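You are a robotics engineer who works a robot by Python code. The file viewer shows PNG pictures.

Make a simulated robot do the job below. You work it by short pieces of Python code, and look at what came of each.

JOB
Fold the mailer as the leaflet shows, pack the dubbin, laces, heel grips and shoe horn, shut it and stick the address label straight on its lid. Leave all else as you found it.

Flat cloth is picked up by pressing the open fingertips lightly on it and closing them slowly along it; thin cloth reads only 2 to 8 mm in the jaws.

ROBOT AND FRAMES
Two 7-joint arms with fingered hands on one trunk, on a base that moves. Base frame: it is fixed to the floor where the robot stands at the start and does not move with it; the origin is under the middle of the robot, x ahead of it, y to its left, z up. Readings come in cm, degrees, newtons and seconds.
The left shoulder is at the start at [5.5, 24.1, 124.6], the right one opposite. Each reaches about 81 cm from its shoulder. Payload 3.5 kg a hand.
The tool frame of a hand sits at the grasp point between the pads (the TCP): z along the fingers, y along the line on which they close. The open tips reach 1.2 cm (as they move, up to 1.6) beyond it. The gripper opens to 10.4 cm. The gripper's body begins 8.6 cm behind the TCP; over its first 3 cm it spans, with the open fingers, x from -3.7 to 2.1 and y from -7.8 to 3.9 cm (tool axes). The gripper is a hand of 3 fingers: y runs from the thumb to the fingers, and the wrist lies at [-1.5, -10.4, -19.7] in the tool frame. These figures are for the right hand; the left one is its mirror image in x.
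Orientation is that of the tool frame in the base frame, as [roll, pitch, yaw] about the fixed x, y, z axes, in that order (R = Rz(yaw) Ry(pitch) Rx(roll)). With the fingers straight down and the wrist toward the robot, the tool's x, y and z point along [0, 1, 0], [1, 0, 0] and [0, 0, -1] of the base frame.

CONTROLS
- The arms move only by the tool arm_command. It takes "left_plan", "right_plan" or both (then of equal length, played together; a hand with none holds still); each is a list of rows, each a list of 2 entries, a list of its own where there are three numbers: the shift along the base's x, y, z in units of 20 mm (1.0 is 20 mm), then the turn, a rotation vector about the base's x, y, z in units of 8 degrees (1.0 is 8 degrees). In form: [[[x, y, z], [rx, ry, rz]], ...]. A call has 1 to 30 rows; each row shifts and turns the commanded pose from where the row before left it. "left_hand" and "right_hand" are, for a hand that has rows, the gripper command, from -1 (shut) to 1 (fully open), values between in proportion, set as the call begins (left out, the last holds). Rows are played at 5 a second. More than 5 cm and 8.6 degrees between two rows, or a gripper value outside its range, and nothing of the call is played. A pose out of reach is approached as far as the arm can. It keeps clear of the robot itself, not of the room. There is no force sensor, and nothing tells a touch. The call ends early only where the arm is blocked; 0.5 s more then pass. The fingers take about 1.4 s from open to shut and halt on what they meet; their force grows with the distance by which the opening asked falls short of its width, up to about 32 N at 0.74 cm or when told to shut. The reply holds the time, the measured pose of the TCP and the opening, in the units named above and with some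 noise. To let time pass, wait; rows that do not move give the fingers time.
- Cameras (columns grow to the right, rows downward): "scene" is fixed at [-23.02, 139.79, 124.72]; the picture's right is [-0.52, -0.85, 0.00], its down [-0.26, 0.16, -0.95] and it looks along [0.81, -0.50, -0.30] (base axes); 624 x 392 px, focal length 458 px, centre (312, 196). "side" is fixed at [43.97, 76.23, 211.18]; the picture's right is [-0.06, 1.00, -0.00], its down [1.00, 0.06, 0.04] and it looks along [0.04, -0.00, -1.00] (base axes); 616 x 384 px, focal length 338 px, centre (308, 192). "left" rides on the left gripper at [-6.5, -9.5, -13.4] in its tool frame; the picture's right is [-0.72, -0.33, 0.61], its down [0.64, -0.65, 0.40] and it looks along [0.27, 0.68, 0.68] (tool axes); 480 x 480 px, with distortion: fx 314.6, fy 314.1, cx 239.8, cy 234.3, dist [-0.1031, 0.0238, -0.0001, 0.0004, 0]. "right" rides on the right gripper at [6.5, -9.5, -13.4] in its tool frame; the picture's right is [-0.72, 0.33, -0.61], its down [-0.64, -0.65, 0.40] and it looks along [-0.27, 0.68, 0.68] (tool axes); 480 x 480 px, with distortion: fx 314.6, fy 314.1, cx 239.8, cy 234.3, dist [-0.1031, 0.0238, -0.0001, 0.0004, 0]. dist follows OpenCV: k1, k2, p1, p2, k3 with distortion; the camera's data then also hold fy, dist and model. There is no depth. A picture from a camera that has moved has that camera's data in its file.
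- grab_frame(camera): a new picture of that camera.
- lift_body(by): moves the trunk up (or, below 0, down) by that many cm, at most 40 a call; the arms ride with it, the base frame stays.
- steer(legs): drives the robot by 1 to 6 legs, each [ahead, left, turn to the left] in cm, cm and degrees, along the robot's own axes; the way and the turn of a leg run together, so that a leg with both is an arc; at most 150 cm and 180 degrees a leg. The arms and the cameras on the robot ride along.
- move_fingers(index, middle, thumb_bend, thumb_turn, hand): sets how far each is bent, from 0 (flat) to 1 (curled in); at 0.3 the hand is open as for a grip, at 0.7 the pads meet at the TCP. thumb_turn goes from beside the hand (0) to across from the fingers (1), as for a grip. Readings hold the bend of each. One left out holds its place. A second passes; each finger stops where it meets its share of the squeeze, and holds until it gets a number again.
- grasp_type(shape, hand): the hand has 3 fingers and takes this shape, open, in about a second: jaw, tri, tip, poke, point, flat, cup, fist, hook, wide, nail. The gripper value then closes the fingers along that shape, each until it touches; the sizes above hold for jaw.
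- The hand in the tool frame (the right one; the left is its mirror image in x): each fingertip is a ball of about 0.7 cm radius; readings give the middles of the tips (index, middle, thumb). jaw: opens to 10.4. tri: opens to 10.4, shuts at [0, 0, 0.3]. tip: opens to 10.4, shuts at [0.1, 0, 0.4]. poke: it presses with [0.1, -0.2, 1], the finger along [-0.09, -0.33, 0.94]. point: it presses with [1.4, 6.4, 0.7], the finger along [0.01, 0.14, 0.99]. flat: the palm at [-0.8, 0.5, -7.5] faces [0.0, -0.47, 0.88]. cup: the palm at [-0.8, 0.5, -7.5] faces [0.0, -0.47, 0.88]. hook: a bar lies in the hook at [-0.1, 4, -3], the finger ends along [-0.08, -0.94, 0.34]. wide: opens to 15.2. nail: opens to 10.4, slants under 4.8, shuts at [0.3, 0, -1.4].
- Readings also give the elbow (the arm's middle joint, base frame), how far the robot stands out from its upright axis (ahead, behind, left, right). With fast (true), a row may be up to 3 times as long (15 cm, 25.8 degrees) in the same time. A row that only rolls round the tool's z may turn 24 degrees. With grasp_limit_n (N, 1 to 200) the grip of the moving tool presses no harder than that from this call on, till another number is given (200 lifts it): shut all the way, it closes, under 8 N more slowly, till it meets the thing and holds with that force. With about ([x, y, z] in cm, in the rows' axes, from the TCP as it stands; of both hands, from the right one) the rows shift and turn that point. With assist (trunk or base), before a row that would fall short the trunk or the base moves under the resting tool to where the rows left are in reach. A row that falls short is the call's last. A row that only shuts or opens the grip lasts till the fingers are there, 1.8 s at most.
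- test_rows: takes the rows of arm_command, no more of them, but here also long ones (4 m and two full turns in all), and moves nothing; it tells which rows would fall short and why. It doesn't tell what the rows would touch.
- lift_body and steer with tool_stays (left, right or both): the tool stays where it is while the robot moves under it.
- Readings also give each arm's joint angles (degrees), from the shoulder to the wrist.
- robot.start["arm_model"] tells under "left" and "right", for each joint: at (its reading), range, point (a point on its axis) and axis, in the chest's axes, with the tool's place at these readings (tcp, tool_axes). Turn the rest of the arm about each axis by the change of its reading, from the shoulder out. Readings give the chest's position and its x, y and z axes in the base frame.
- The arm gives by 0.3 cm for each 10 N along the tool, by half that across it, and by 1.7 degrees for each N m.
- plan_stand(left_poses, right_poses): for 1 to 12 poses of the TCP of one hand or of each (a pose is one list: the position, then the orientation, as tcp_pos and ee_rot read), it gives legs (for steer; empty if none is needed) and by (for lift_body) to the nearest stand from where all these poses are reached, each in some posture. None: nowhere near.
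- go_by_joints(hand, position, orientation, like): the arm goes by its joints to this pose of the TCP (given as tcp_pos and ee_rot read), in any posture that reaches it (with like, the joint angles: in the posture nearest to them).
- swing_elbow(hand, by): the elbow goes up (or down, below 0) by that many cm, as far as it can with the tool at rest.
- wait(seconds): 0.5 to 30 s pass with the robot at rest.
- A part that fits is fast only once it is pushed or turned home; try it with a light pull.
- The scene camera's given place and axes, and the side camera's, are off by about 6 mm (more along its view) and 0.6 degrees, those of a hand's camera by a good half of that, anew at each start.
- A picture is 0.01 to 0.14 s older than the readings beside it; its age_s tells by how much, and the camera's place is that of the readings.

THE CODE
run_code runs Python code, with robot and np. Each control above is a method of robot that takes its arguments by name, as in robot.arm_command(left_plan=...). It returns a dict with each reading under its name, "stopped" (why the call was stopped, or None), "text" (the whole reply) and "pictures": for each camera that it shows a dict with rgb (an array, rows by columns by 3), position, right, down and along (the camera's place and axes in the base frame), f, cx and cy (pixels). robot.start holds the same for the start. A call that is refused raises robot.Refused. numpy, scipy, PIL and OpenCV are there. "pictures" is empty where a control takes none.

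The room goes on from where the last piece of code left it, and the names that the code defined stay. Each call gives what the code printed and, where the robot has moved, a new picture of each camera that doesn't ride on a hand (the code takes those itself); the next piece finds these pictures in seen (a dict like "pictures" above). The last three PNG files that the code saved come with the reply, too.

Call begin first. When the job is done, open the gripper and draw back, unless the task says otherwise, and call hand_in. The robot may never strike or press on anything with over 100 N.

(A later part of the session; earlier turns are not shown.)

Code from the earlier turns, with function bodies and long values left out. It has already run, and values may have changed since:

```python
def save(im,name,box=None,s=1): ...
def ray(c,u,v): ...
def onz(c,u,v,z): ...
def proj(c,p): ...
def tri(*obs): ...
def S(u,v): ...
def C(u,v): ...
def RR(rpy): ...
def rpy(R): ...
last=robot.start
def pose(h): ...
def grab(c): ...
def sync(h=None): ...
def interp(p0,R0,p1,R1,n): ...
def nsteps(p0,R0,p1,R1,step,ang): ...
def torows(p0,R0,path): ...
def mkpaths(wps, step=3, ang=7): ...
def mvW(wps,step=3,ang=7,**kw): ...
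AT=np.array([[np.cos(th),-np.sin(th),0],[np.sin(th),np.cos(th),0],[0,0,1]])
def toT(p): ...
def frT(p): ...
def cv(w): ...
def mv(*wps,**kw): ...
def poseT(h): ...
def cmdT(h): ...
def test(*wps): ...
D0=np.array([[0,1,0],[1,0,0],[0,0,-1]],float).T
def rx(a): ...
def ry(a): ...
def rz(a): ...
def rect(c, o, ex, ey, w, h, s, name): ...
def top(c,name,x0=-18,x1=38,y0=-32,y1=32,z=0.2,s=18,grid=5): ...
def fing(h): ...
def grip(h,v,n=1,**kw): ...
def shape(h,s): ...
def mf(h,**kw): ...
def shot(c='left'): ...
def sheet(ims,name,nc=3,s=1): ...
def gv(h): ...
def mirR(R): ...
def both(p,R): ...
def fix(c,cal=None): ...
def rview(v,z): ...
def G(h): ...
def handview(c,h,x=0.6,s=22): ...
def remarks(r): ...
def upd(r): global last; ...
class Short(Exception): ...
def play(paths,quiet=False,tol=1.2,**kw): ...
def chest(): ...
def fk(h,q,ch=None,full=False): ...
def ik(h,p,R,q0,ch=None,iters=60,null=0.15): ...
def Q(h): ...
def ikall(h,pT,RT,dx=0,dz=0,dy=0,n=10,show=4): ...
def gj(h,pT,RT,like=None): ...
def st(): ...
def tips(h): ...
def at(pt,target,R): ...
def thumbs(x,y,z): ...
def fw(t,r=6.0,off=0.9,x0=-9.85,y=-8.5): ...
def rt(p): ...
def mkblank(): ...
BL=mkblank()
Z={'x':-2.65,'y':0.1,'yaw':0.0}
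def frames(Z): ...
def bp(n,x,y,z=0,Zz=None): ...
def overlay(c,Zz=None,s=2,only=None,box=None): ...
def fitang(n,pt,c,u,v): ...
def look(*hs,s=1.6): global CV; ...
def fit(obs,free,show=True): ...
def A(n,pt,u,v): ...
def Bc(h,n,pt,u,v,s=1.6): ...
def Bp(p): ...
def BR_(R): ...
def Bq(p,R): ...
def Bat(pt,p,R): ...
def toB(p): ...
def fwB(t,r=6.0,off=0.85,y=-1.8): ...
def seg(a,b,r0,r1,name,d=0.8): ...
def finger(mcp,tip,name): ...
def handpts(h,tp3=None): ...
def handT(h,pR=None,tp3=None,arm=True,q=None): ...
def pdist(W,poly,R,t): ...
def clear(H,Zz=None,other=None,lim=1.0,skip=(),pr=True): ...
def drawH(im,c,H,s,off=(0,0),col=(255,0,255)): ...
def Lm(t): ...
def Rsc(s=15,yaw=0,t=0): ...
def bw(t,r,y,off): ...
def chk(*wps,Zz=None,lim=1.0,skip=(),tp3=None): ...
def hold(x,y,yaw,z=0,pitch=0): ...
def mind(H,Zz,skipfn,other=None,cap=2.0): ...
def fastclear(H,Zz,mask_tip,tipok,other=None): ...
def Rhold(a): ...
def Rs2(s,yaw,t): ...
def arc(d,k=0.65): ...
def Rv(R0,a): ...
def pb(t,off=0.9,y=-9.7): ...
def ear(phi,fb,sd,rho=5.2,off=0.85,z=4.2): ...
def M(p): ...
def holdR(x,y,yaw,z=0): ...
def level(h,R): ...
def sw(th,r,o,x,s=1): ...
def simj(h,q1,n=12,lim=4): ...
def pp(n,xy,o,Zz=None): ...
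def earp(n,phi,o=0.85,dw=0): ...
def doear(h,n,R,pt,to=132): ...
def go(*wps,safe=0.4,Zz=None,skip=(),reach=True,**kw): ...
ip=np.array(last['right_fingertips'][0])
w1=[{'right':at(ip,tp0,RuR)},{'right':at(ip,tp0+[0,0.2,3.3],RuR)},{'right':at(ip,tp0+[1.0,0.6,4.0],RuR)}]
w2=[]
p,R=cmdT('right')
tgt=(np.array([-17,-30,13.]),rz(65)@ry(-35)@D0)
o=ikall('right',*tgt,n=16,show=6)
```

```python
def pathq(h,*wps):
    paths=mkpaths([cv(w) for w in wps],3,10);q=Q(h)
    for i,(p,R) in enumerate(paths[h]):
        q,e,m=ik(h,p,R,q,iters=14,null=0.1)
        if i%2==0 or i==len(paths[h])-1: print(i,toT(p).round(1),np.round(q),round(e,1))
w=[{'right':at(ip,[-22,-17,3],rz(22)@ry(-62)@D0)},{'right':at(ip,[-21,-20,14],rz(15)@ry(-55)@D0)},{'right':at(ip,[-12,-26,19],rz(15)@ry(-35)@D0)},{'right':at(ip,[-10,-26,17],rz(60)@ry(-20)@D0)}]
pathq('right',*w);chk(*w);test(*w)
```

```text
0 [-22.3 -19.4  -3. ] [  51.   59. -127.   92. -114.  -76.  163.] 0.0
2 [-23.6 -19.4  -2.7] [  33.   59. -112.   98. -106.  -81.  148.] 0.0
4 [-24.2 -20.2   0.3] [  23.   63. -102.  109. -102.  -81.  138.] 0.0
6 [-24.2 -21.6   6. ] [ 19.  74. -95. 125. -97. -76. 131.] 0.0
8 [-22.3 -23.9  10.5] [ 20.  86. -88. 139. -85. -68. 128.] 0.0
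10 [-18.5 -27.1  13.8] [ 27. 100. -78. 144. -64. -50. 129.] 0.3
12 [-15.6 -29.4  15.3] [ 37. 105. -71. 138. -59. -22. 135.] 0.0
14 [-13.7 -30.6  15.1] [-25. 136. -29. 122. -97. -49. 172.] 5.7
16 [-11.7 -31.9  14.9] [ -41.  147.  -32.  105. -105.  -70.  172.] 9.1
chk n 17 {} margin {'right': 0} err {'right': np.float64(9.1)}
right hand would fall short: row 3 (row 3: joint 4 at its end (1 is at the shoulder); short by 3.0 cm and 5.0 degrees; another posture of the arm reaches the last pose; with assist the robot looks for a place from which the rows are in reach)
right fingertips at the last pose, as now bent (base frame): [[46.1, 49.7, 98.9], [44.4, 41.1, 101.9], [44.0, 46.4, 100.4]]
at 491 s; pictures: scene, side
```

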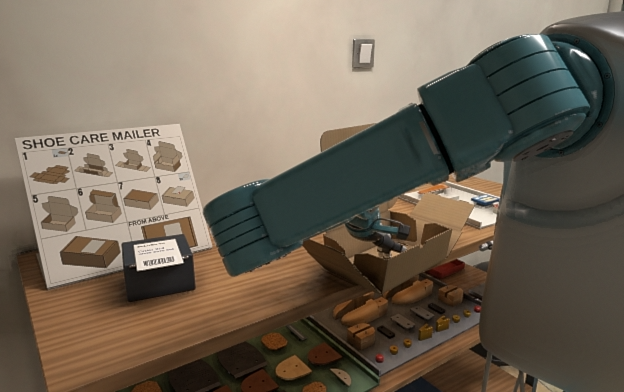

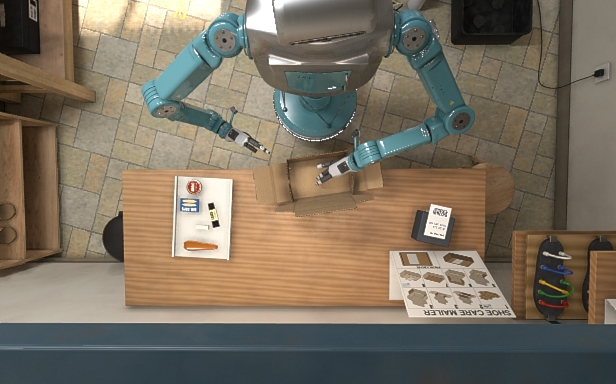

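```python
go(w[0],{'right':at(ip,[-20,-22,14],rz(22)@ry(-55)@D0)})
st()
tgt=(np.array([-15,-31,17.]),rz(65)@ry(-25)@D0)
o=ikall('right',*tgt,n=20,show=8)
for q,m,e in o[:8]: simj('right',q,n=16)
```

```text
right at [-22.83 -24.39   8.73] err [ 0.    0.3  -0.11] ang 0.2 w 0.02 t 493.6
base [-0.9, 75.44, 3.6] chest [-51.08   2.63  38.87] [-30.3, 45.1]
left [-14.72  10.41   0.1 ] [ 58.3  41.9 -80.8 114.4  46.6 -52.2  15.4] elbow [-30.01  44.69  23.86]
right [-22.83 -24.39   8.73] [  46.1   84.4 -117.3  128.4  -97.9  -70.   140.8] elbow [-46.27 -51.37  33.53]
   right [-17.  77.  19. 107. -46.  57. 108.] margin 37 elbow [-49. -51.  32.]
   right [ 32.  95. -44. 107. -22.  46.  89.] margin 37 elbow [-47. -52.  40.]
   right [ 49.  94. -60. 107. -25.  47.  91.] margin 37 elbow [-47. -52.  39.]
   right [  3.  53.  21. 107. 110. -80. -57.] margin 35 elbow [-47. -46.  21.]
   right [128.  13. 135. 107.  82.  96.  14.] margin 12 elbow [-23. -30.  52.]
simj {'idx2/iR': -0.5, 'idxT/iR': -0.4, 'idx1/iR': -0.1, 'thT/iR': 2.0, 'mid2/tray': 2.6, 'palm/iR': 3.2, 'mid1/tray': 3.4, 'th2/table': 3.5, 'thT/table': 3.7, 'mid1/iR': 3.8, 'th2/tray': 3.9}
simj {'idxT/tray': 0.1, 'idx2/tray': 0.1, 'idx1/tray': 1.3, 'idxT/table': 1.8, 'mid1/tray': 2.1, 'idxT/iR': 2.2, 'mid2/tray': 2.2, 'thT/tray': 2.6, 'th2/table': 2.7, 'thT/table': 2.8, 'idx2/iR': 2.9, 'idx2/table': 3.3, 'mid2/table': 3.7, 'mid1/table': 3.7, 'th2/tray': 3.7, 'idx1/iR': 3.9}
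simj {'idxT/tray': 0.7, 'idx2/tray': 0.7, 'idx1/tray': 1.7, 'idxT/iR': 1.9, 'mid1/tray': 1.9, 'mid2/tray': 1.9, 'idxT/table': 2.2, 'thT/tray': 2.4, 'th2/table': 2.6, 'idx2/iR': 2.7, 'thT/table': 2.7, 'th2/tray': 3.3, 'idx1/iR': 3.5, 'idx2/table': 3.7, 'mid1/table': 3.9, 'mid2/table': 4.0}
simj {'th2/tray': -1.1, 'mid2/tray': -1.1, 'mid1/tray': -1.1, 'idx2/tray': -1.1, 'idx1/tray': -1.1, 'thT/tray': -0.9, 'idxT/tray': -0.8, 'idxT/table': -0.8, 'idx2/table': -0.4, 'th2/table': 0.5, 'th1/tray': 0.6, 'thT/table': 0.7, 'idx1/table': 1.1, 'palm/tray': 1.6, 'mid1/table': 2.9, 'mid2/table': 3.0, 'th1/table': 3.6}
simj {}
at 494 s; pictures: scene, side
```

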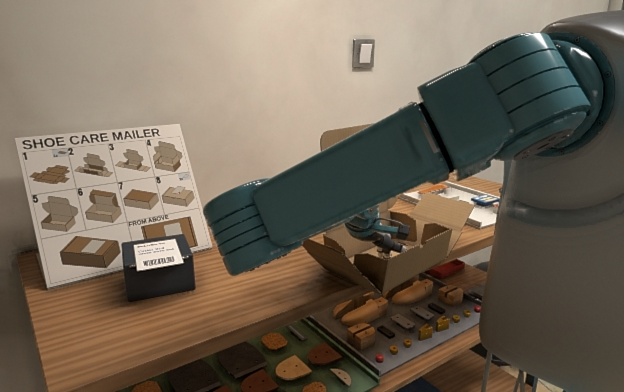

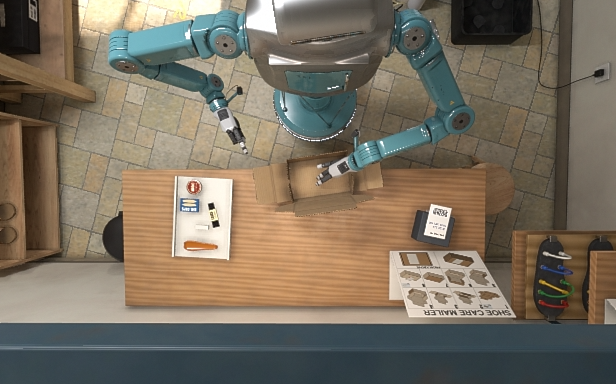

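```python
for q in ([70,95,-75,120,-60,25,120],[75,100,-70,115,-60,30,120],[80,90,-75,115,-60,35,125]):
    p,R=fk('right',np.array(q,float))[:2];print(toT(p).round(1),(AT.T@R).round(2)[:,1:].T);simj('right',q,n=16,lim=8)
```

```text
[-10.4 -31.   18.6] [[ 0.49  0.81  0.32]
 [ 0.42  0.11 -0.9 ]]
simj {'idxT/iR': 1.3, 'idx2/iR': 2.4, 'thT/iR': 2.9, 'th2/iR': 3.5, 'idx1/iR': 3.6, 'mid2/iR': 5.5, 'mid1/iR': 5.5, 'th2/tray': 5.9, 'thT/tray': 6.0, 'th1/iR': 6.5, 'mid2/tray': 6.6, 'mid1/tray': 7.0, 'palm/iR': 7.1, 'th1/tray': 7.7, 'th2/table': 8.0}
[ -8.4 -38.1  24.9] [[ 0.55  0.77  0.32]
 [ 0.52 -0.02 -0.86]]
simj {'idxT/iR': 2.5, 'idx2/iR': 3.6, 'thT/iR': 4.0, 'th2/iR': 4.3, 'idx1/iR': 4.7, 'th2/tray': 5.5, 'thT/tray': 5.6, 'mid2/iR': 6.5, 'mid1/iR': 6.5, 'mid2/tray': 6.9, 'mid1/tray': 7.4, 'th1/iR': 7.5, 'th1/tray': 7.7}
[ -8.1 -30.1  22.8] [[ 0.46  0.82  0.34]
 [ 0.4   0.14 -0.9 ]]
simj {'idxT/iR': 1.2, 'thT/iR': 2.1, 'idx2/iR': 2.2, 'th2/iR': 2.5, 'idx1/iR': 3.3, 'mid2/iR': 4.8, 'mid1/iR': 4.8, 'th1/iR': 5.3, 'th2/tray': 6.4, 'mid2/tray': 6.4, 'palm/iR': 6.6, 'thT/tray': 6.6, 'mid1/tray': 7.2, 'th1/tray': 7.4}
at 494 s; pictures: none, as the robot has not moved
```

```python
w=[{'right':at(ip,[-18,-34,16],rz(18)@ry(-52)@D0)}]
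pathq('right',*w);r=test(*w)
if 'every row' in r['text']:
    go(*w);st()
    q=np.array([75,104,-70,112,-60,28,120.]);p,R=fk('right',q)[:2];print(toT(p))
    if simj('right',q,n=16,lim=8)>4: gj('right',toT(p),AT.T@R,like=q)
```

```text
0 [-22.5 -27.1   9.3] [  42.   89. -112.  127. -100.  -68.  146.] 0.0
2 [-21.9 -31.8  10.2] [  36.   95. -103.  124. -101.  -67.  156.] 0.0
4 [-21.3 -36.6  11. ] [  31.  100.  -96.  120. -102.  -66.  165.] 0.0
every row is in reach
right fingertips at the last pose, as now bent (base frame): [[38.6, 41.3, 97.9], [31.2, 35.9, 95.9], [34.6, 40.2, 97.1]]
right at [-21.37 -36.35  10.77] err [-0.1   0.23 -0.27] ang 0.4 w 0.02 t 495.2
base [-0.9, 75.44, 3.6] chest [-51.08   2.63  38.84] [-30.3, 45.1]
left [-14.67  10.53   0.16] [ 58.8  42.1 -81.4 114.7  46.3 -51.7  15.9] elbow [-30.02  44.95  23.89]
right [-21.37 -36.35  10.77] [  50.6  100.4 -113.1  119.9 -104.3  -62.6  165.9] elbow [-51.56 -51.49  39.91]
[ -8.51 -43.58  26.02]
simj {'th2/tray': 7.7, 'thT/tray': 7.9}
right [ -8.54 -43.56  26.11] [ 72.9 104.3 -68.2 112.2 -59.4  27.5 119.9]
at 498 s; pictures: scene, side
```

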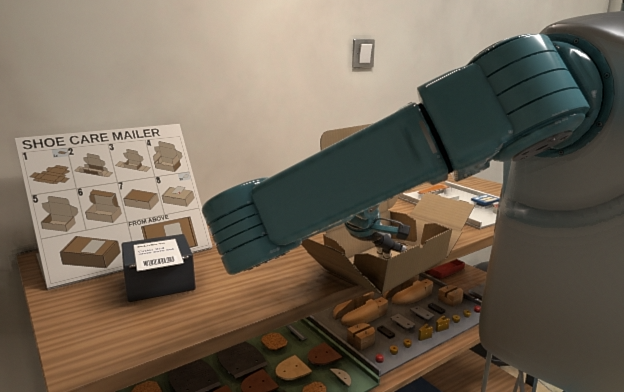

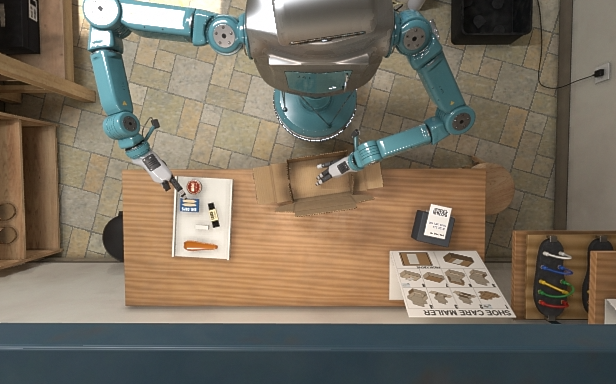

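```python
shape('right','jaw');mf('right',index=0.3,middle=0.3,thumb_bend=0.64);print(fing('right'))
go({'right':([-10,-34,17],rz(75)@ry(-20)@D0)});st()
print(fing('right'))
look('left','right')
```

```text
('fingers', 5.78, [0.32, 0.3, 0.46, 0.98], [[0.64, 5.68, 0.43], [-1.08, 5.82, 0.36], [0.49, -1.62, 0.43]])
right at [ -9.96 -33.92  16.78] err [ 0.04  0.08 -0.22] ang 0.4 w 5.81 t 501.5
base [-0.9, 75.44, 3.6] chest [-51.12   2.6   38.84] [-30.3, 45.1]
left [-14.61  10.49   0.14] [ 58.9  42.1 -81.4 114.7  46.5 -51.9  15.8] elbow [-29.75  44.78  23.77]
right [ -9.96 -33.92  16.78] [ 72.5  78.2 -72.7  84.5 -37.   68.4  95.1] elbow [-40.46 -50.21  35.48]
('fingers', 5.81, [0.31, 0.3, 0.46, 0.98], [[0.64, 5.68, 0.43], [-1.08, 5.82, 0.36], [0.49, -1.62, 0.43]])
at 501 s; pictures: scene, side, a.png, b.png
```

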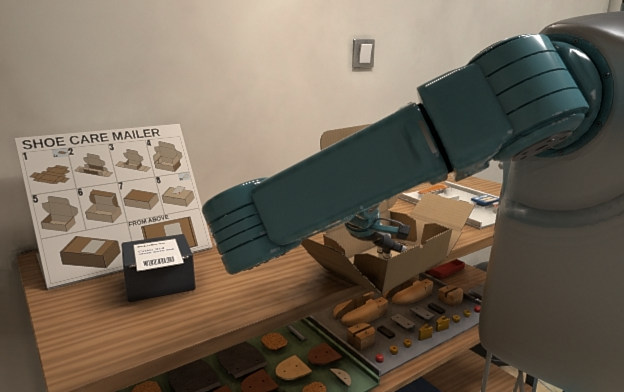

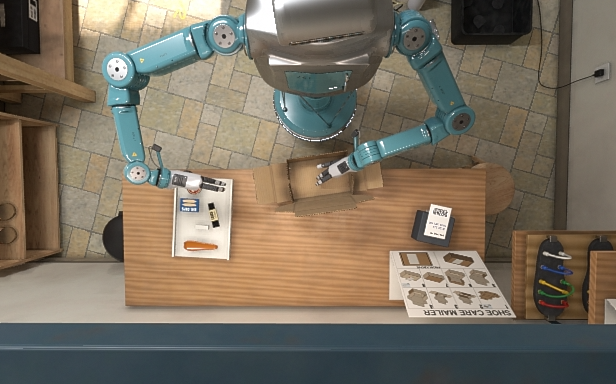

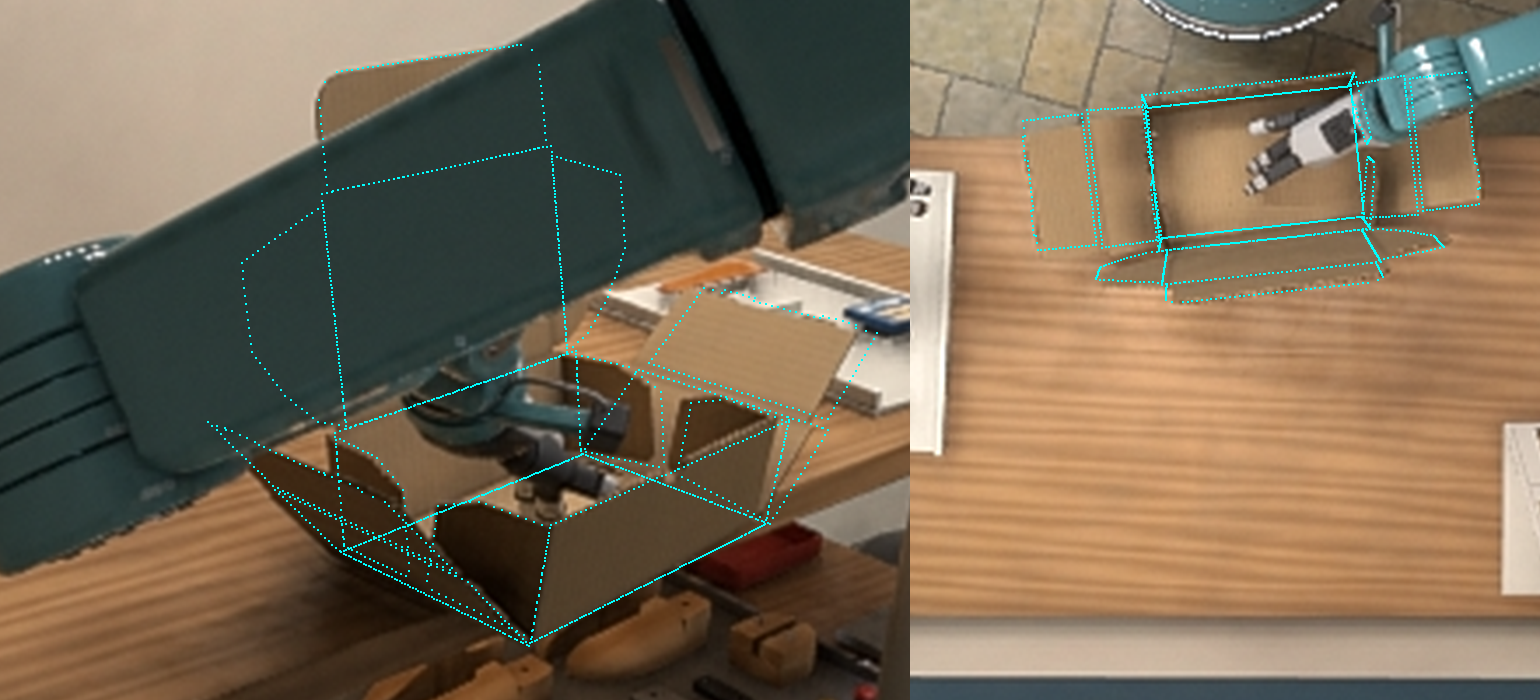

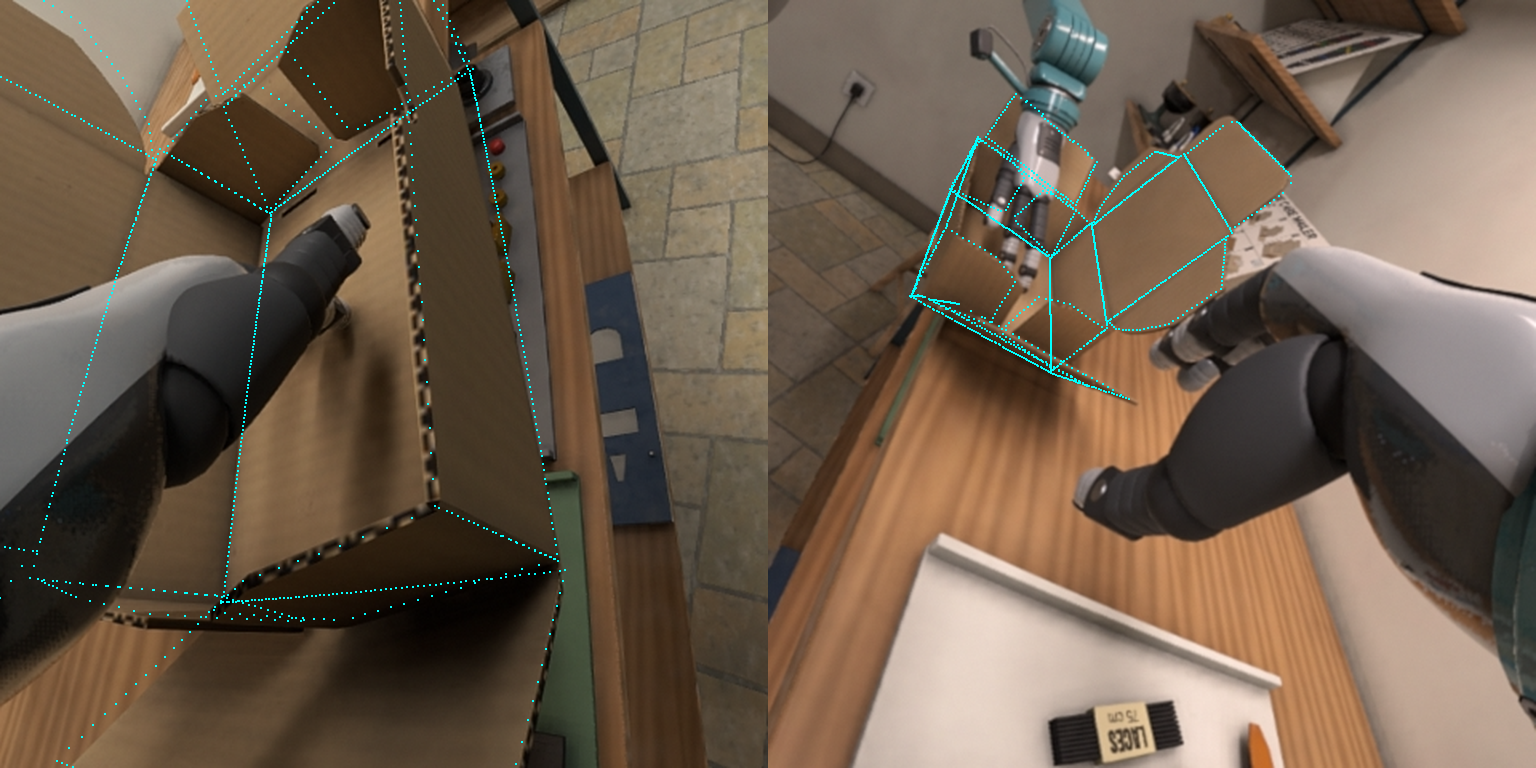

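```python
fit([A('iR',(-6.6,-26.45),852,333),A('iR',(6.6,-26.45),690,291),A('iR',(-6.6,-26.45),1026,126),A('iR',(6.6,-26.45),1041,254),A('floor',(-7.15,11.25),529,643),A('F',(-14.35,11),548,526),A('B',(14.45,-11),562,355),A('F',(-14.35,-11),778,418),Bc('right','iR',(6.6,-26.45),1138,404),Bc('left','floor',(7.15,-11.25),265,222),Bc('left','floor',(-7.15,11.25),563,582),Bc('left','F',(-14.35,11),437,508),Bc('left','B',(14.45,-11),149,177)],['x','y','yaw','sR','F','B'])
def solve_o(h,ft,R,n,xy,Zz,parts=None):
    # offset of finger tips from panel n so that the hand model just touches the side panel set
    s_=n[1];lo,hi=0.5,5
    for _ in range(12):
        o=(lo+hi)/2;W,r,nm=handT(h,at(ft,pp(n,xy,o,Zz),R),arm=False);m=np.array([k[:3] in('idx','mid') for k in nm])
        Rr_,t_=frames(Zz)[n];d=(pdist(W[m],BL[n][3],Rr_,t_)-r[m]).min()
        loc=(W[m]-t_)@Rr_
        if d<0.1: lo=o
        else: hi=o
    return hi
def rollpath(h,sd,states,x0=-0.3):
    ft=np.array(last[h+'_fingertips'])[:2].mean(0);out=[];s_='L' if sd>0 else 'R'
    for th,phi,pit,d in states:
        Zz=dict(Z);Zz['s'+s_]=th;Zz['p'+s_]=phi/2;Zz['i'+s_]=phi/2
        R=BR_(rz(-90*sd)@ry(-pit)@D0);xy=(x0,sd*(19.4+d))
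        o=solve_o(h,ft,R,'i'+s_,xy,Zz);pR=at(ft,pp('i'+s_,xy,o,Zz),R)
        tb=toB(pR[0]+np.array(last[h+'_fingertips'])@R.T)
        print(th,phi,'o %.2f'%o,'tip',tb[:2].mean(0).round(1),'thumb',tb[2].round(1),end=' ')
        c=clear(handT(h,pR,arm=False),Zz,handT('left' if h=='right' else 'right'),lim=1.0,pr=False)
        print({k:v for k,v in c.items() if not(k[:3] in('idx','mid') and k.endswith('i'+s_))})
        out.append(({h:pR},Zz))
    return out
S1=[(38,0,32,5.0),(48,0,32,5),(58,0,30,5),(68,0,28,5),(78,0,26,5),(88,0,25,5),(90,15,24,5),(90,30,22,5),(90,45,20,5),(90,60,19,5),(90,75,18,5),(90,90,17,5),(90,105,16,5.1),(90,120,15,5.4),(90,132,15,5.9)]
RP=rollpath('right',-1,S1)
```

```text
{'x': -11.5, 'y': 3.47, 'yaw': 7.79, 'sR': 37.92, 'F': 83.09, 'B': 74.36} res [3.1 0.7 1.4 1.6 1.  0.7 3.4 0.4 1.5 0.5 4.8 1.3 2.7]
38 0 o 1.47 tip [ -0.3 -22.5   7. ] thumb [ -1.  -28.7   3.1] {'th2/tray': 0.3}
48 0 o 1.13 tip [ -0.3 -20.9   9.1] thumb [ -1.  -27.1   5.1] {}
58 0 o 1.05 tip [ -0.3 -19.1  10.6] thumb [ -1.  -25.5   6.9] {}
68 0 o 1.05 tip [ -0.3 -17.1  11.9] thumb [ -1.  -23.6   8.4] {}
78 0 o 1.04 tip [ -0.3 -15.   12.7] thumb [ -1.  -21.6   9.4] {}
88 0 o 1.03 tip [ -0.3 -12.7  13.2] thumb [ -1.  -19.4  10. ] {}
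90 15 o 1.01 tip [ -0.3 -10.8  13.3] thumb [ -1.  -17.6  10.3] {}
90 30 o 1.00 tip [-0.3 -9.4 13. ] thumb [ -1.  -16.3  10.2] {}
90 45 o 0.98 tip [-0.3 -8.1 12.4] thumb [ -1.  -15.1   9.8] {}
90 60 o 1.00 tip [-0.3 -7.1 11.5] thumb [ -1. -14.   9.] {}
90 75 o 1.02 tip [-0.3 -6.3 10.3] thumb [ -1.  -13.3   8. ] {}
90 90 o 1.04 tip [-0.3 -5.8  9. ] thumb [ -1.  -12.8   6.8] {'thT/sR': 0.7, 'thT/pR': 0.8}
90 105 o 1.05 tip [-0.3 -5.5  7.6] thumb [ -1.  -12.6   5.6] {'thT/eFR': 0.7, 'thT/sR': 0.4}
90 120 o 1.05 tip [-0.3 -5.4  6.1] thumb [ -1.  -12.5   4.1] {'thT/eFR': 0.7, 'thT/sR': 0.4}
90 132 o 1.06 tip [-0.3 -5.5  4.6] thumb [ -1.  -12.6   2.7] {'thT/eFR': 0.7, 'thT/sR': 0.5}
at 501 s; pictures: none, as the robot has not moved
```

```python
p,R=RP[0][0]['right']
go({'right':(p+[0.3,-3,4],R)})
look('left','right')
```

```text
right at [ -8.08 -26.96   8.53] err [-0.11 -0.01  0.25] ang 0.3 w 5.85 t 502.8
at 503 s; pictures: scene, side, a.png, b.png
```

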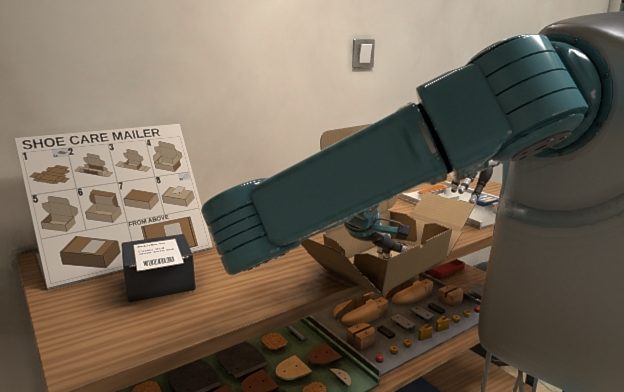

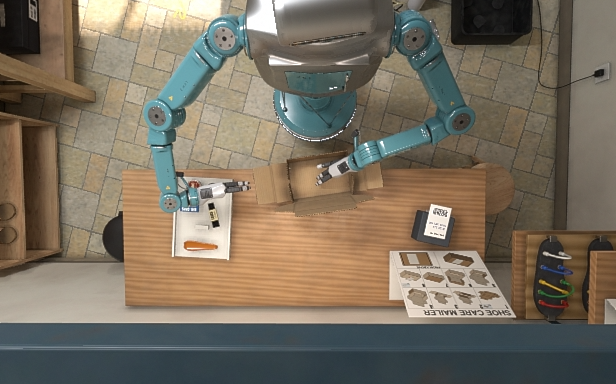

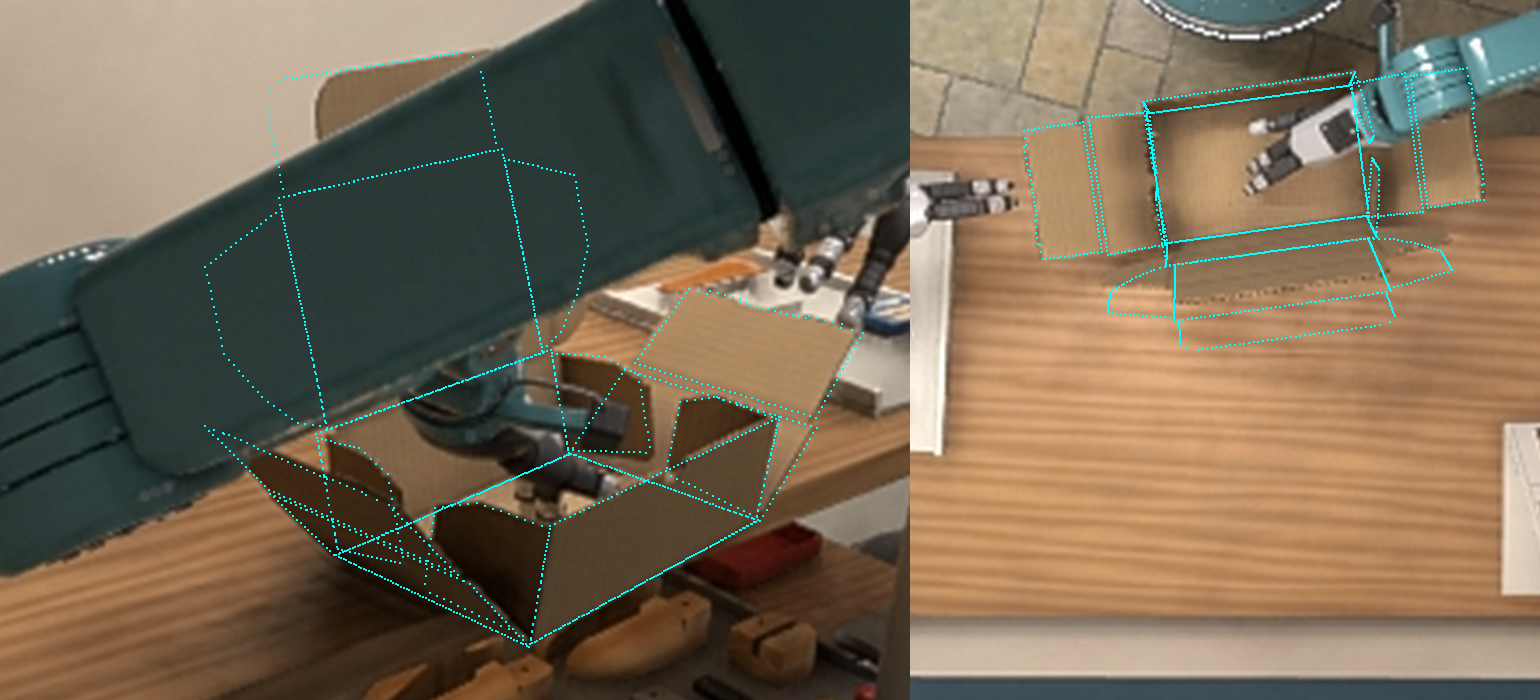

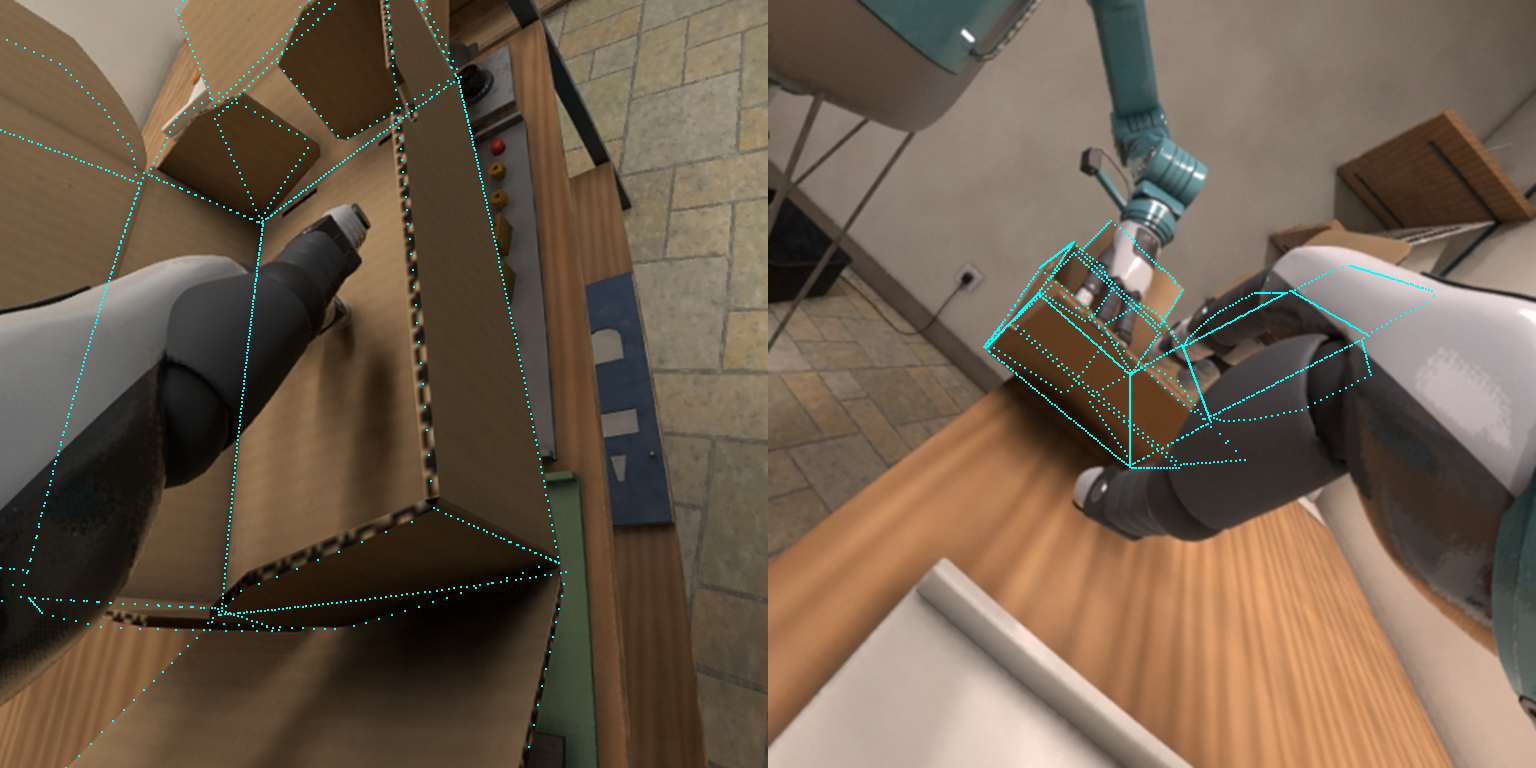

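```python
Z.update(B=81.5,yaw=7.5)
S1[0]=(38,0,30,5.5);S1[1]=(48,0,30,5.3)
RP=rollpath('right',-1,S1[:9])
p,R=RP[0][0]['right']
go({'right':(p+[0.15,-1.5,0.3],R)},safe=0.0,step=1.5)
mv(*[w for w,_ in RP[:6]],step=1.3)
mv(*[w for w,_ in RP[6:9]],step=1.0)
Z.update(RP[8][1]);st()
look('left','right')
```

```text
38 0 o 1.59 tip [ -0.3 -23.    7.2] thumb [ -1.  -29.3   3.4] {'th2/tray': 0.1, 'thT/tray': 0.7}
48 0 o 1.30 tip [ -0.3 -21.2   9.2] thumb [ -1.  -27.5   5.4] {}
58 0 o 1.06 tip [ -0.3 -19.1  10.6] thumb [ -1.  -25.4   6.9] {}
68 0 o 1.06 tip [ -0.3 -17.2  11.8] thumb [ -1.  -23.6   8.3] {}
78 0 o 1.07 tip [ -0.3 -15.   12.7] thumb [ -1.  -21.6   9.4] {}
88 0 o 1.07 tip [ -0.3 -12.8  13.2] thumb [ -1.  -19.4   9.9] {}
90 15 o 1.06 tip [ -0.3 -10.9  13.3] thumb [ -1.  -17.6  10.2] {}
90 30 o 1.06 tip [-0.3 -9.5 13. ] thumb [ -1.  -16.3  10.2] {}
90 45 o 1.05 tip [-0.3 -8.2 12.4] thumb [ -1.  -15.1   9.8] {}
TOO CLOSE {'r:th2/tray': (-1.0, 1), 'r:thT/tray': (-0.8, 1)}
Traceback (most recent call last):
  File "code132", line 5, in <module>
    go({'right':(p+[0.15,-1.5,0.3],R)},safe=0.0,step=1.5)
    ~~^^^^^^^^^^^^^^^^^^^^^^^^^^^^^^^^^^^^^^^^^^^^^^^^^^^
  File "code120", line 14, in go
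    if worst: print('TOO CLOSE',worst);raise Short('clearance')
                                       ^^^^^^^^^^^^^^^^^^^^^^^^
Short: clearance
at 503 s; pictures: none, as the robot has not moved
```

```python
S1[0]=(40,0,26,5.9);S1[1]=(49,0,28,5.4)
RP=rollpath('right',-1,S1[:9])
p,R=RP[0][0]['right']
go({'right':(p+[0.15,-1.6,0.9],R)},safe=0.0,step=1.5)
mv(*[w for w,_ in RP[:6]],step=1.3)
mv(*[w for w,_ in RP[6:9]],step=1.0)
Z.update(RP[8][1]);st()
look('left','right')
```

```text
40 0 o 1.51 tip [ -0.3 -23.    7.9] thumb [ -1.  -29.6   4.6] {'th2/tray': 0.6, 'thT/tray': 0.7}
49 0 o 1.32 tip [ -0.3 -21.1   9.4] thumb [ -1.  -27.6   5.9] {}
58 0 o 1.06 tip [ -0.3 -19.1  10.6] thumb [ -1.  -25.4   6.9] {}
68 0 o 1.06 tip [ -0.3 -17.2  11.8] thumb [ -1.  -23.6   8.3] {}
78 0 o 1.07 tip [ -0.3 -15.   12.7] thumb [ -1.  -21.6   9.4] {}
88 0 o 1.07 tip [ -0.3 -12.8  13.2] thumb [ -1.  -19.4   9.9] {}
90 15 o 1.06 tip [ -0.3 -10.9  13.3] thumb [ -1.  -17.6  10.2] {}
90 30 o 1.06 tip [-0.3 -9.5 13. ] thumb [ -1.  -16.3  10.2] {}
90 45 o 1.05 tip [-0.3 -8.2 12.4] thumb [ -1.  -15.1   9.8] {}
right at [ -8.2  -26.24   6.68] err [-0.02  0.    0.08] ang 0.7 w 5.86 t 503.7
right at [ -9.66 -14.4   10.86] err [-0.01  0.16 -0.16] ang 0.4 w 5.84 t 506.6
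right at [-10.34 -10.26  10.79] err [-0.1  -0.09  0.03] ang 0.4 w 6.0 t 508.3
base [-0.89, 75.44, 3.6] chest [-51.12   2.58  38.84] [-30.3, 45.1]
left [-14.64  10.5    0.1 ] [ 59.   42.  -81.5 114.6  46.7 -52.   15.8] elbow [-29.56  44.73  23.69]
right [-10.34 -10.26  10.79] [ 73.7  50.1 -80.4  91.6 -49.4  57.  102.5] elbow [-28.94 -42.91  30.1 ]
at 508 s; pictures: scene, side, a.png, b.png
```

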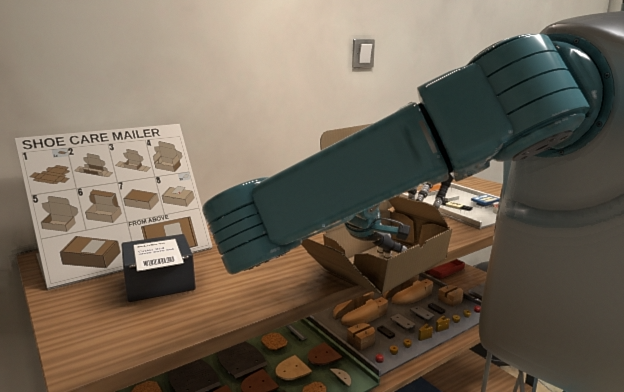

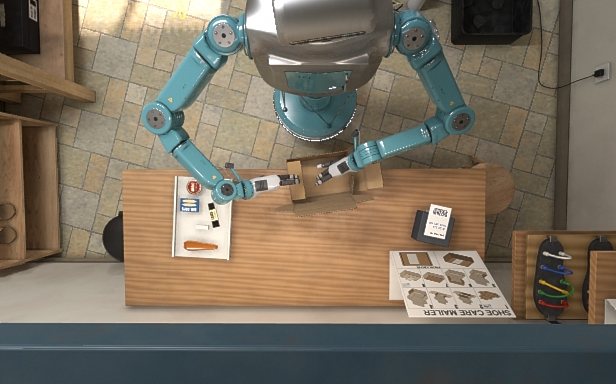

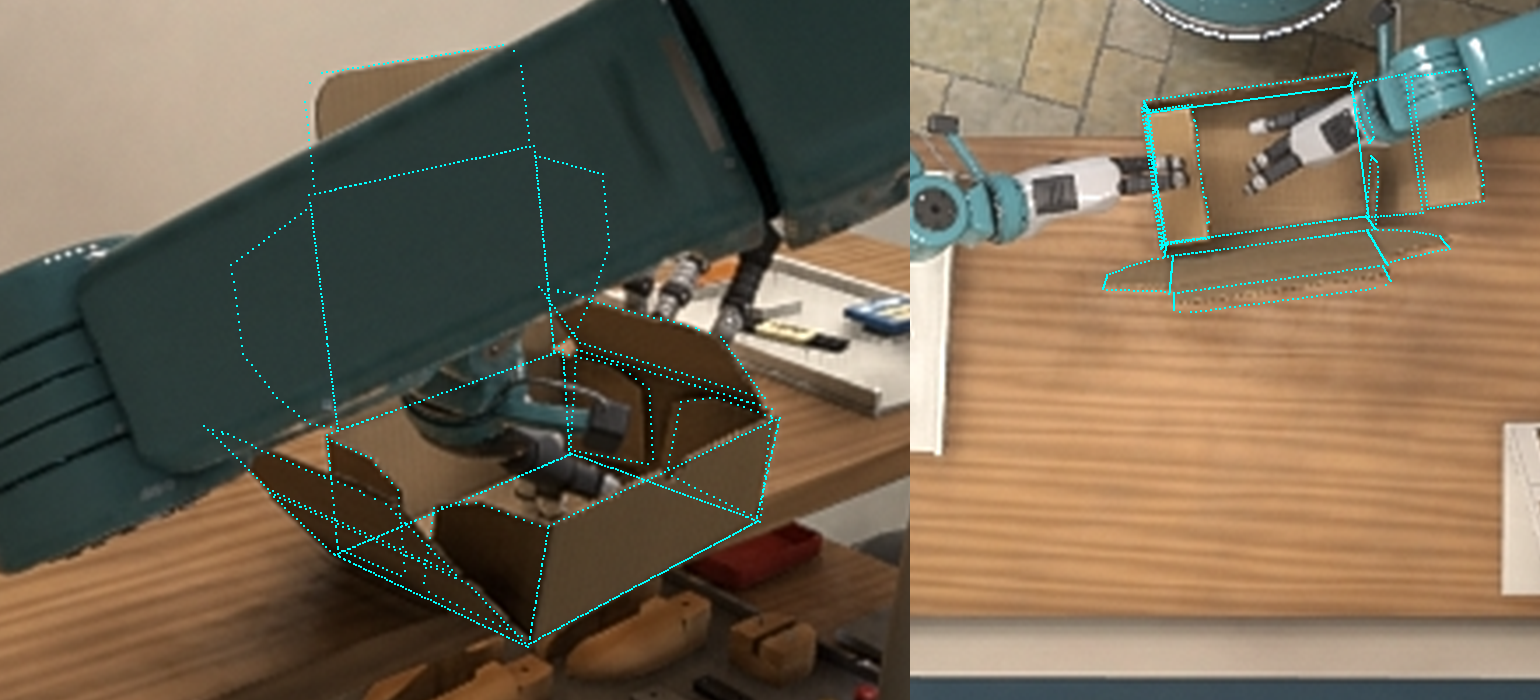

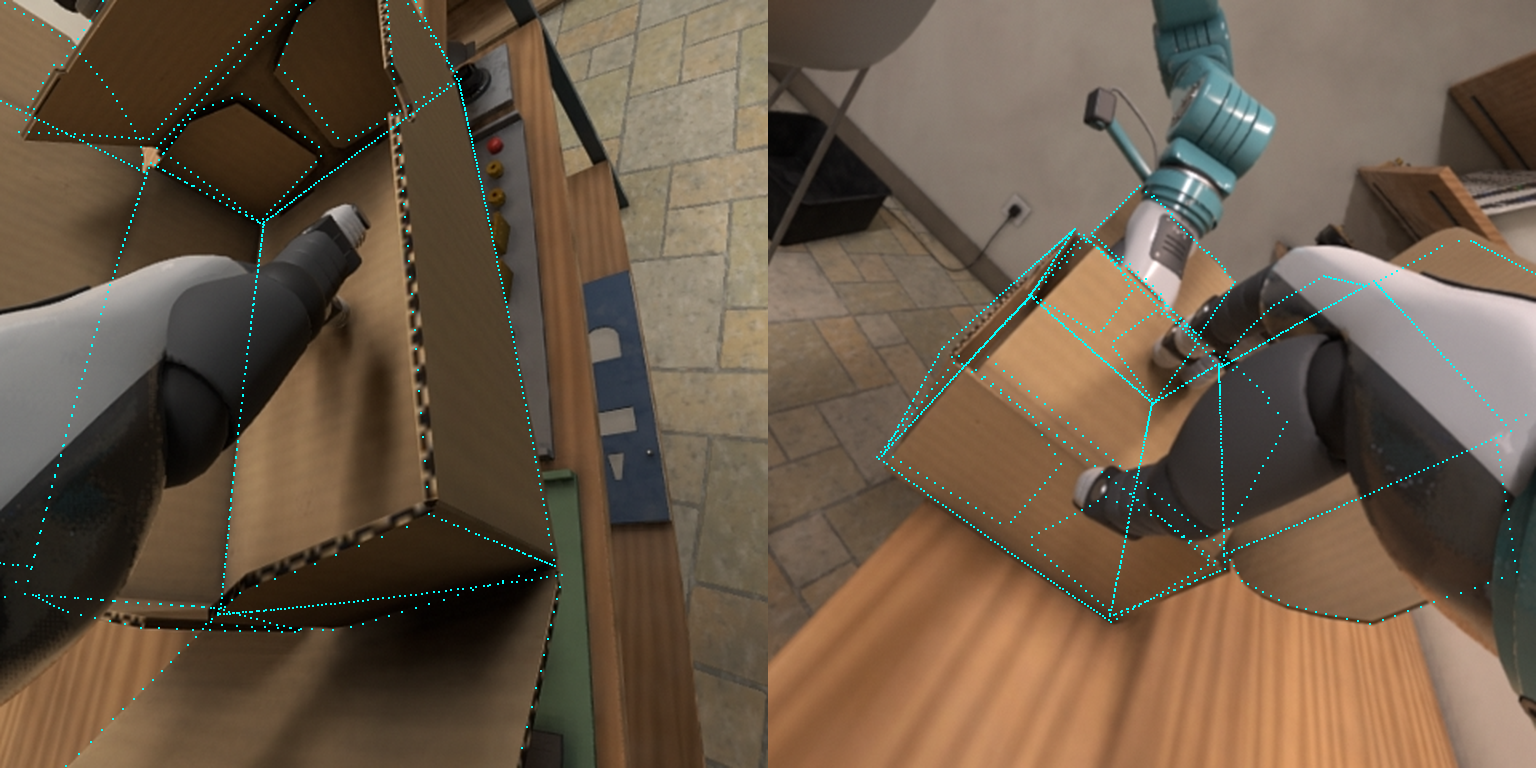

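```python
print(fing('right'))
RP=rollpath('right',-1,S1[9:13])
mv(*[w for w,_ in RP],step=1.0)
Z.update(RP[-1][1]);print(fing('right'),toB(tips('right')).round(2))
look('left','right')
```

```text
('fingers', 6.0, [0.3, 0.28, 0.45, 0.98], [[0.49, 5.78, 0.32], [-1.14, 6.3, 0.29], [0.49, -1.62, 0.43]])
90 60 o 1.02 tip [-0.3 -7.1 11.5] thumb [ -1.1 -14.3   8.9] {}
90 75 o 1.01 tip [-0.3 -6.3 10.3] thumb [ -1.1 -13.5   7.8] {}
90 90 o 1.07 tip [-0.3 -5.8  9.1] thumb [ -1.1 -13.    6.7] {'thT/sR': 0.9}
90 105 o 1.13 tip [-0.3 -5.5  7.7] thumb [ -1.1 -12.8   5.5] {'thT/eFR': 0.9, 'thT/sR': 0.7}
right at [-10.6   -7.95   6.37] err [ 0.03 -0.07  0.05] ang 0.3 w 5.99 t 510.7
('fingers', 5.99, [0.3, 0.28, 0.45, 0.98], [[0.76, 5.81, 0.25], [-0.99, 6.16, 0.37], [0.49, -1.62, 0.43]]) [[ -1.36  -5.79   7.76]
 [  0.39  -5.42   7.75]
 [ -1.09 -12.87   5.5 ]]
at 511 s; pictures: scene, side, a.png, b.png
```

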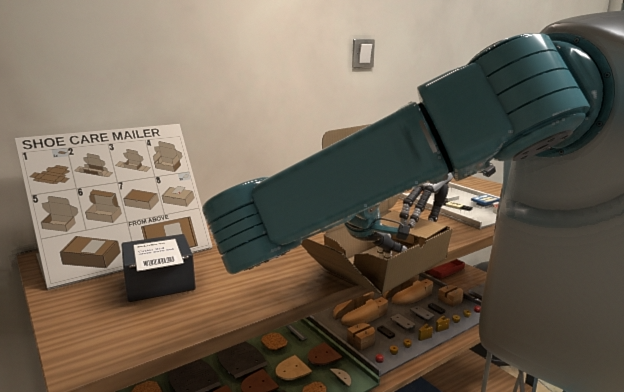

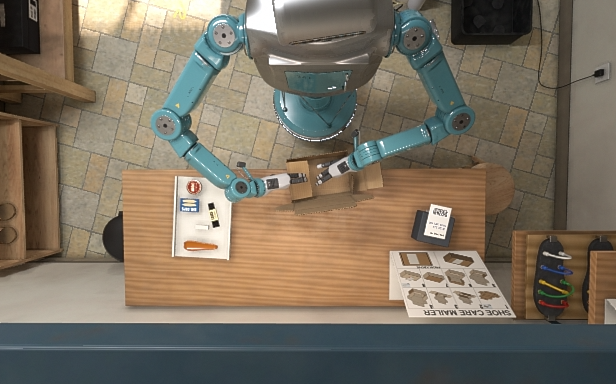

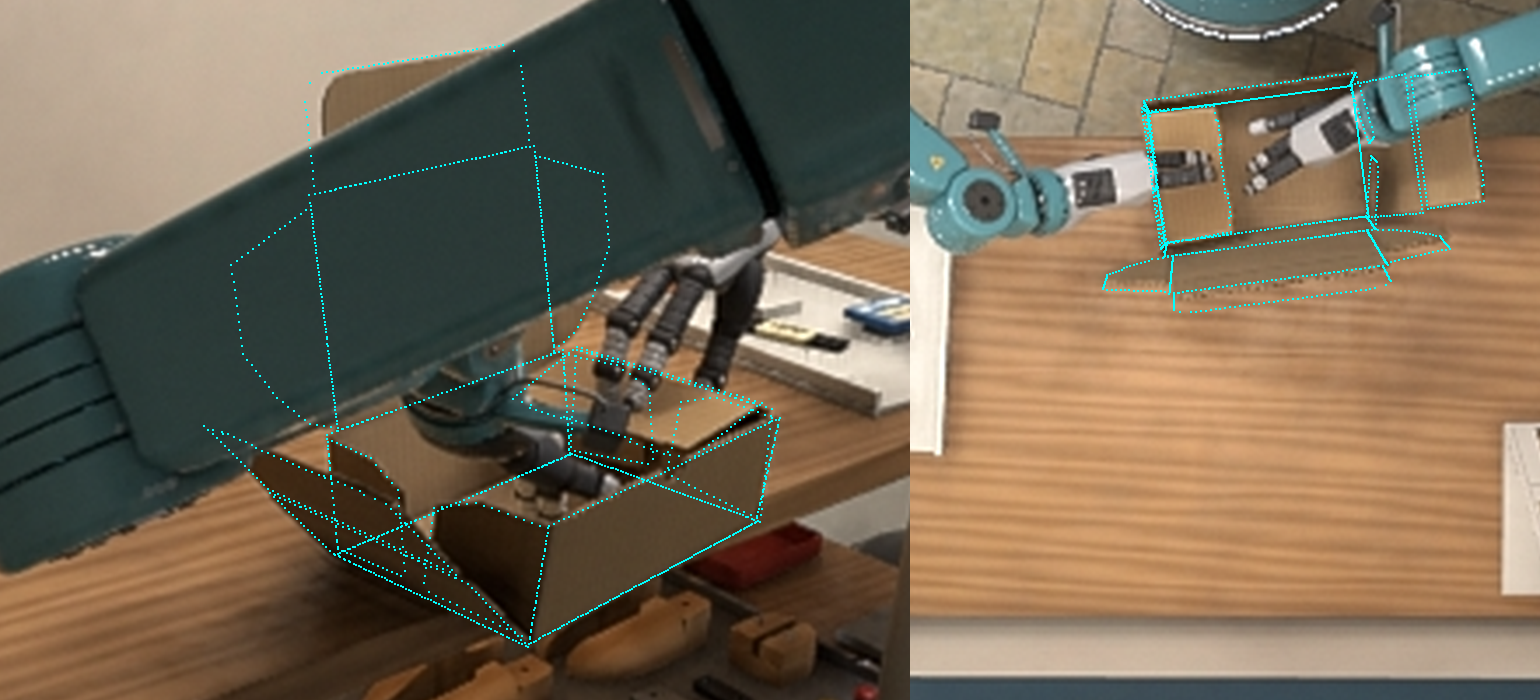

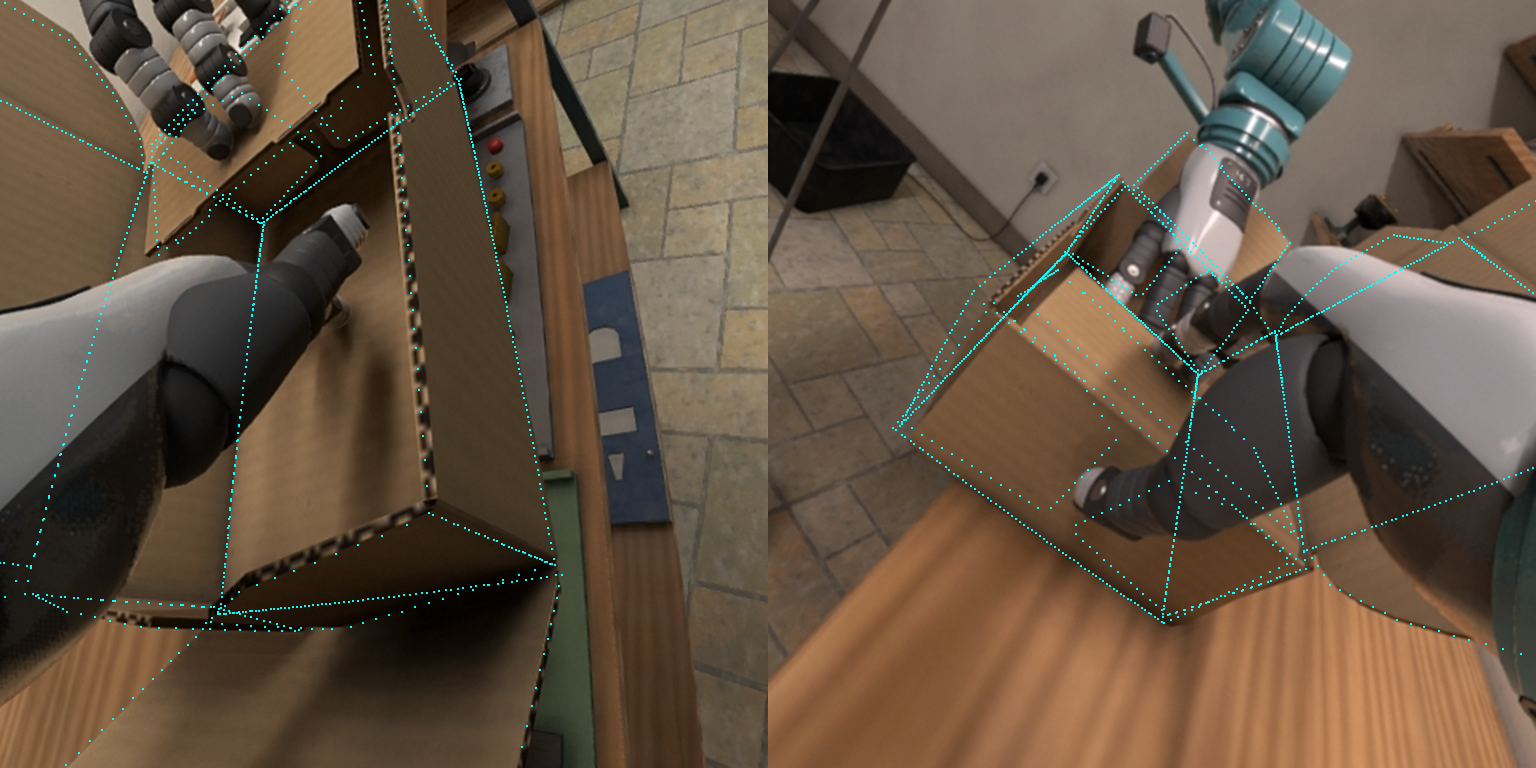

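```python
th_=np.array(last['right_fingertips'][2]);Rr=BR_(rz(90)@ry(-14)@D0)
def rstep(h,sd,b,u,z,R,x=-1.1):
    mf(h,index=b,middle=b)
    th_=np.array(last[h+'_fingertips'][2])
    mv({h:at(th_,Bp([x,sd*u,z]),R)},step=0.8,quiet=True)
    print(b,fing(h)[2],toB(tips(h)).round(2).tolist())
rstep('right',-1,0.37,12.35,4.3,Rr)
rstep('right',-1,0.45,12.25,3.3,Rr)
Z.update(pR=75,iR=60)
look('left','right')
```

```text
0.37 [0.38, 0.36, 0.65, 0.98] [[-1.25, -6.12, 6.12], [0.28, -5.93, 6.11], [-1.26, -12.45, 4.43]]
0.45 [0.44, 0.48, 0.65, 1.0] [[-1.45, -6.66, 4.44], [0.11, -7.19, 4.48], [-0.75, -12.41, 3.03]]
at 515 s; pictures: scene, side, a.png, b.png
```

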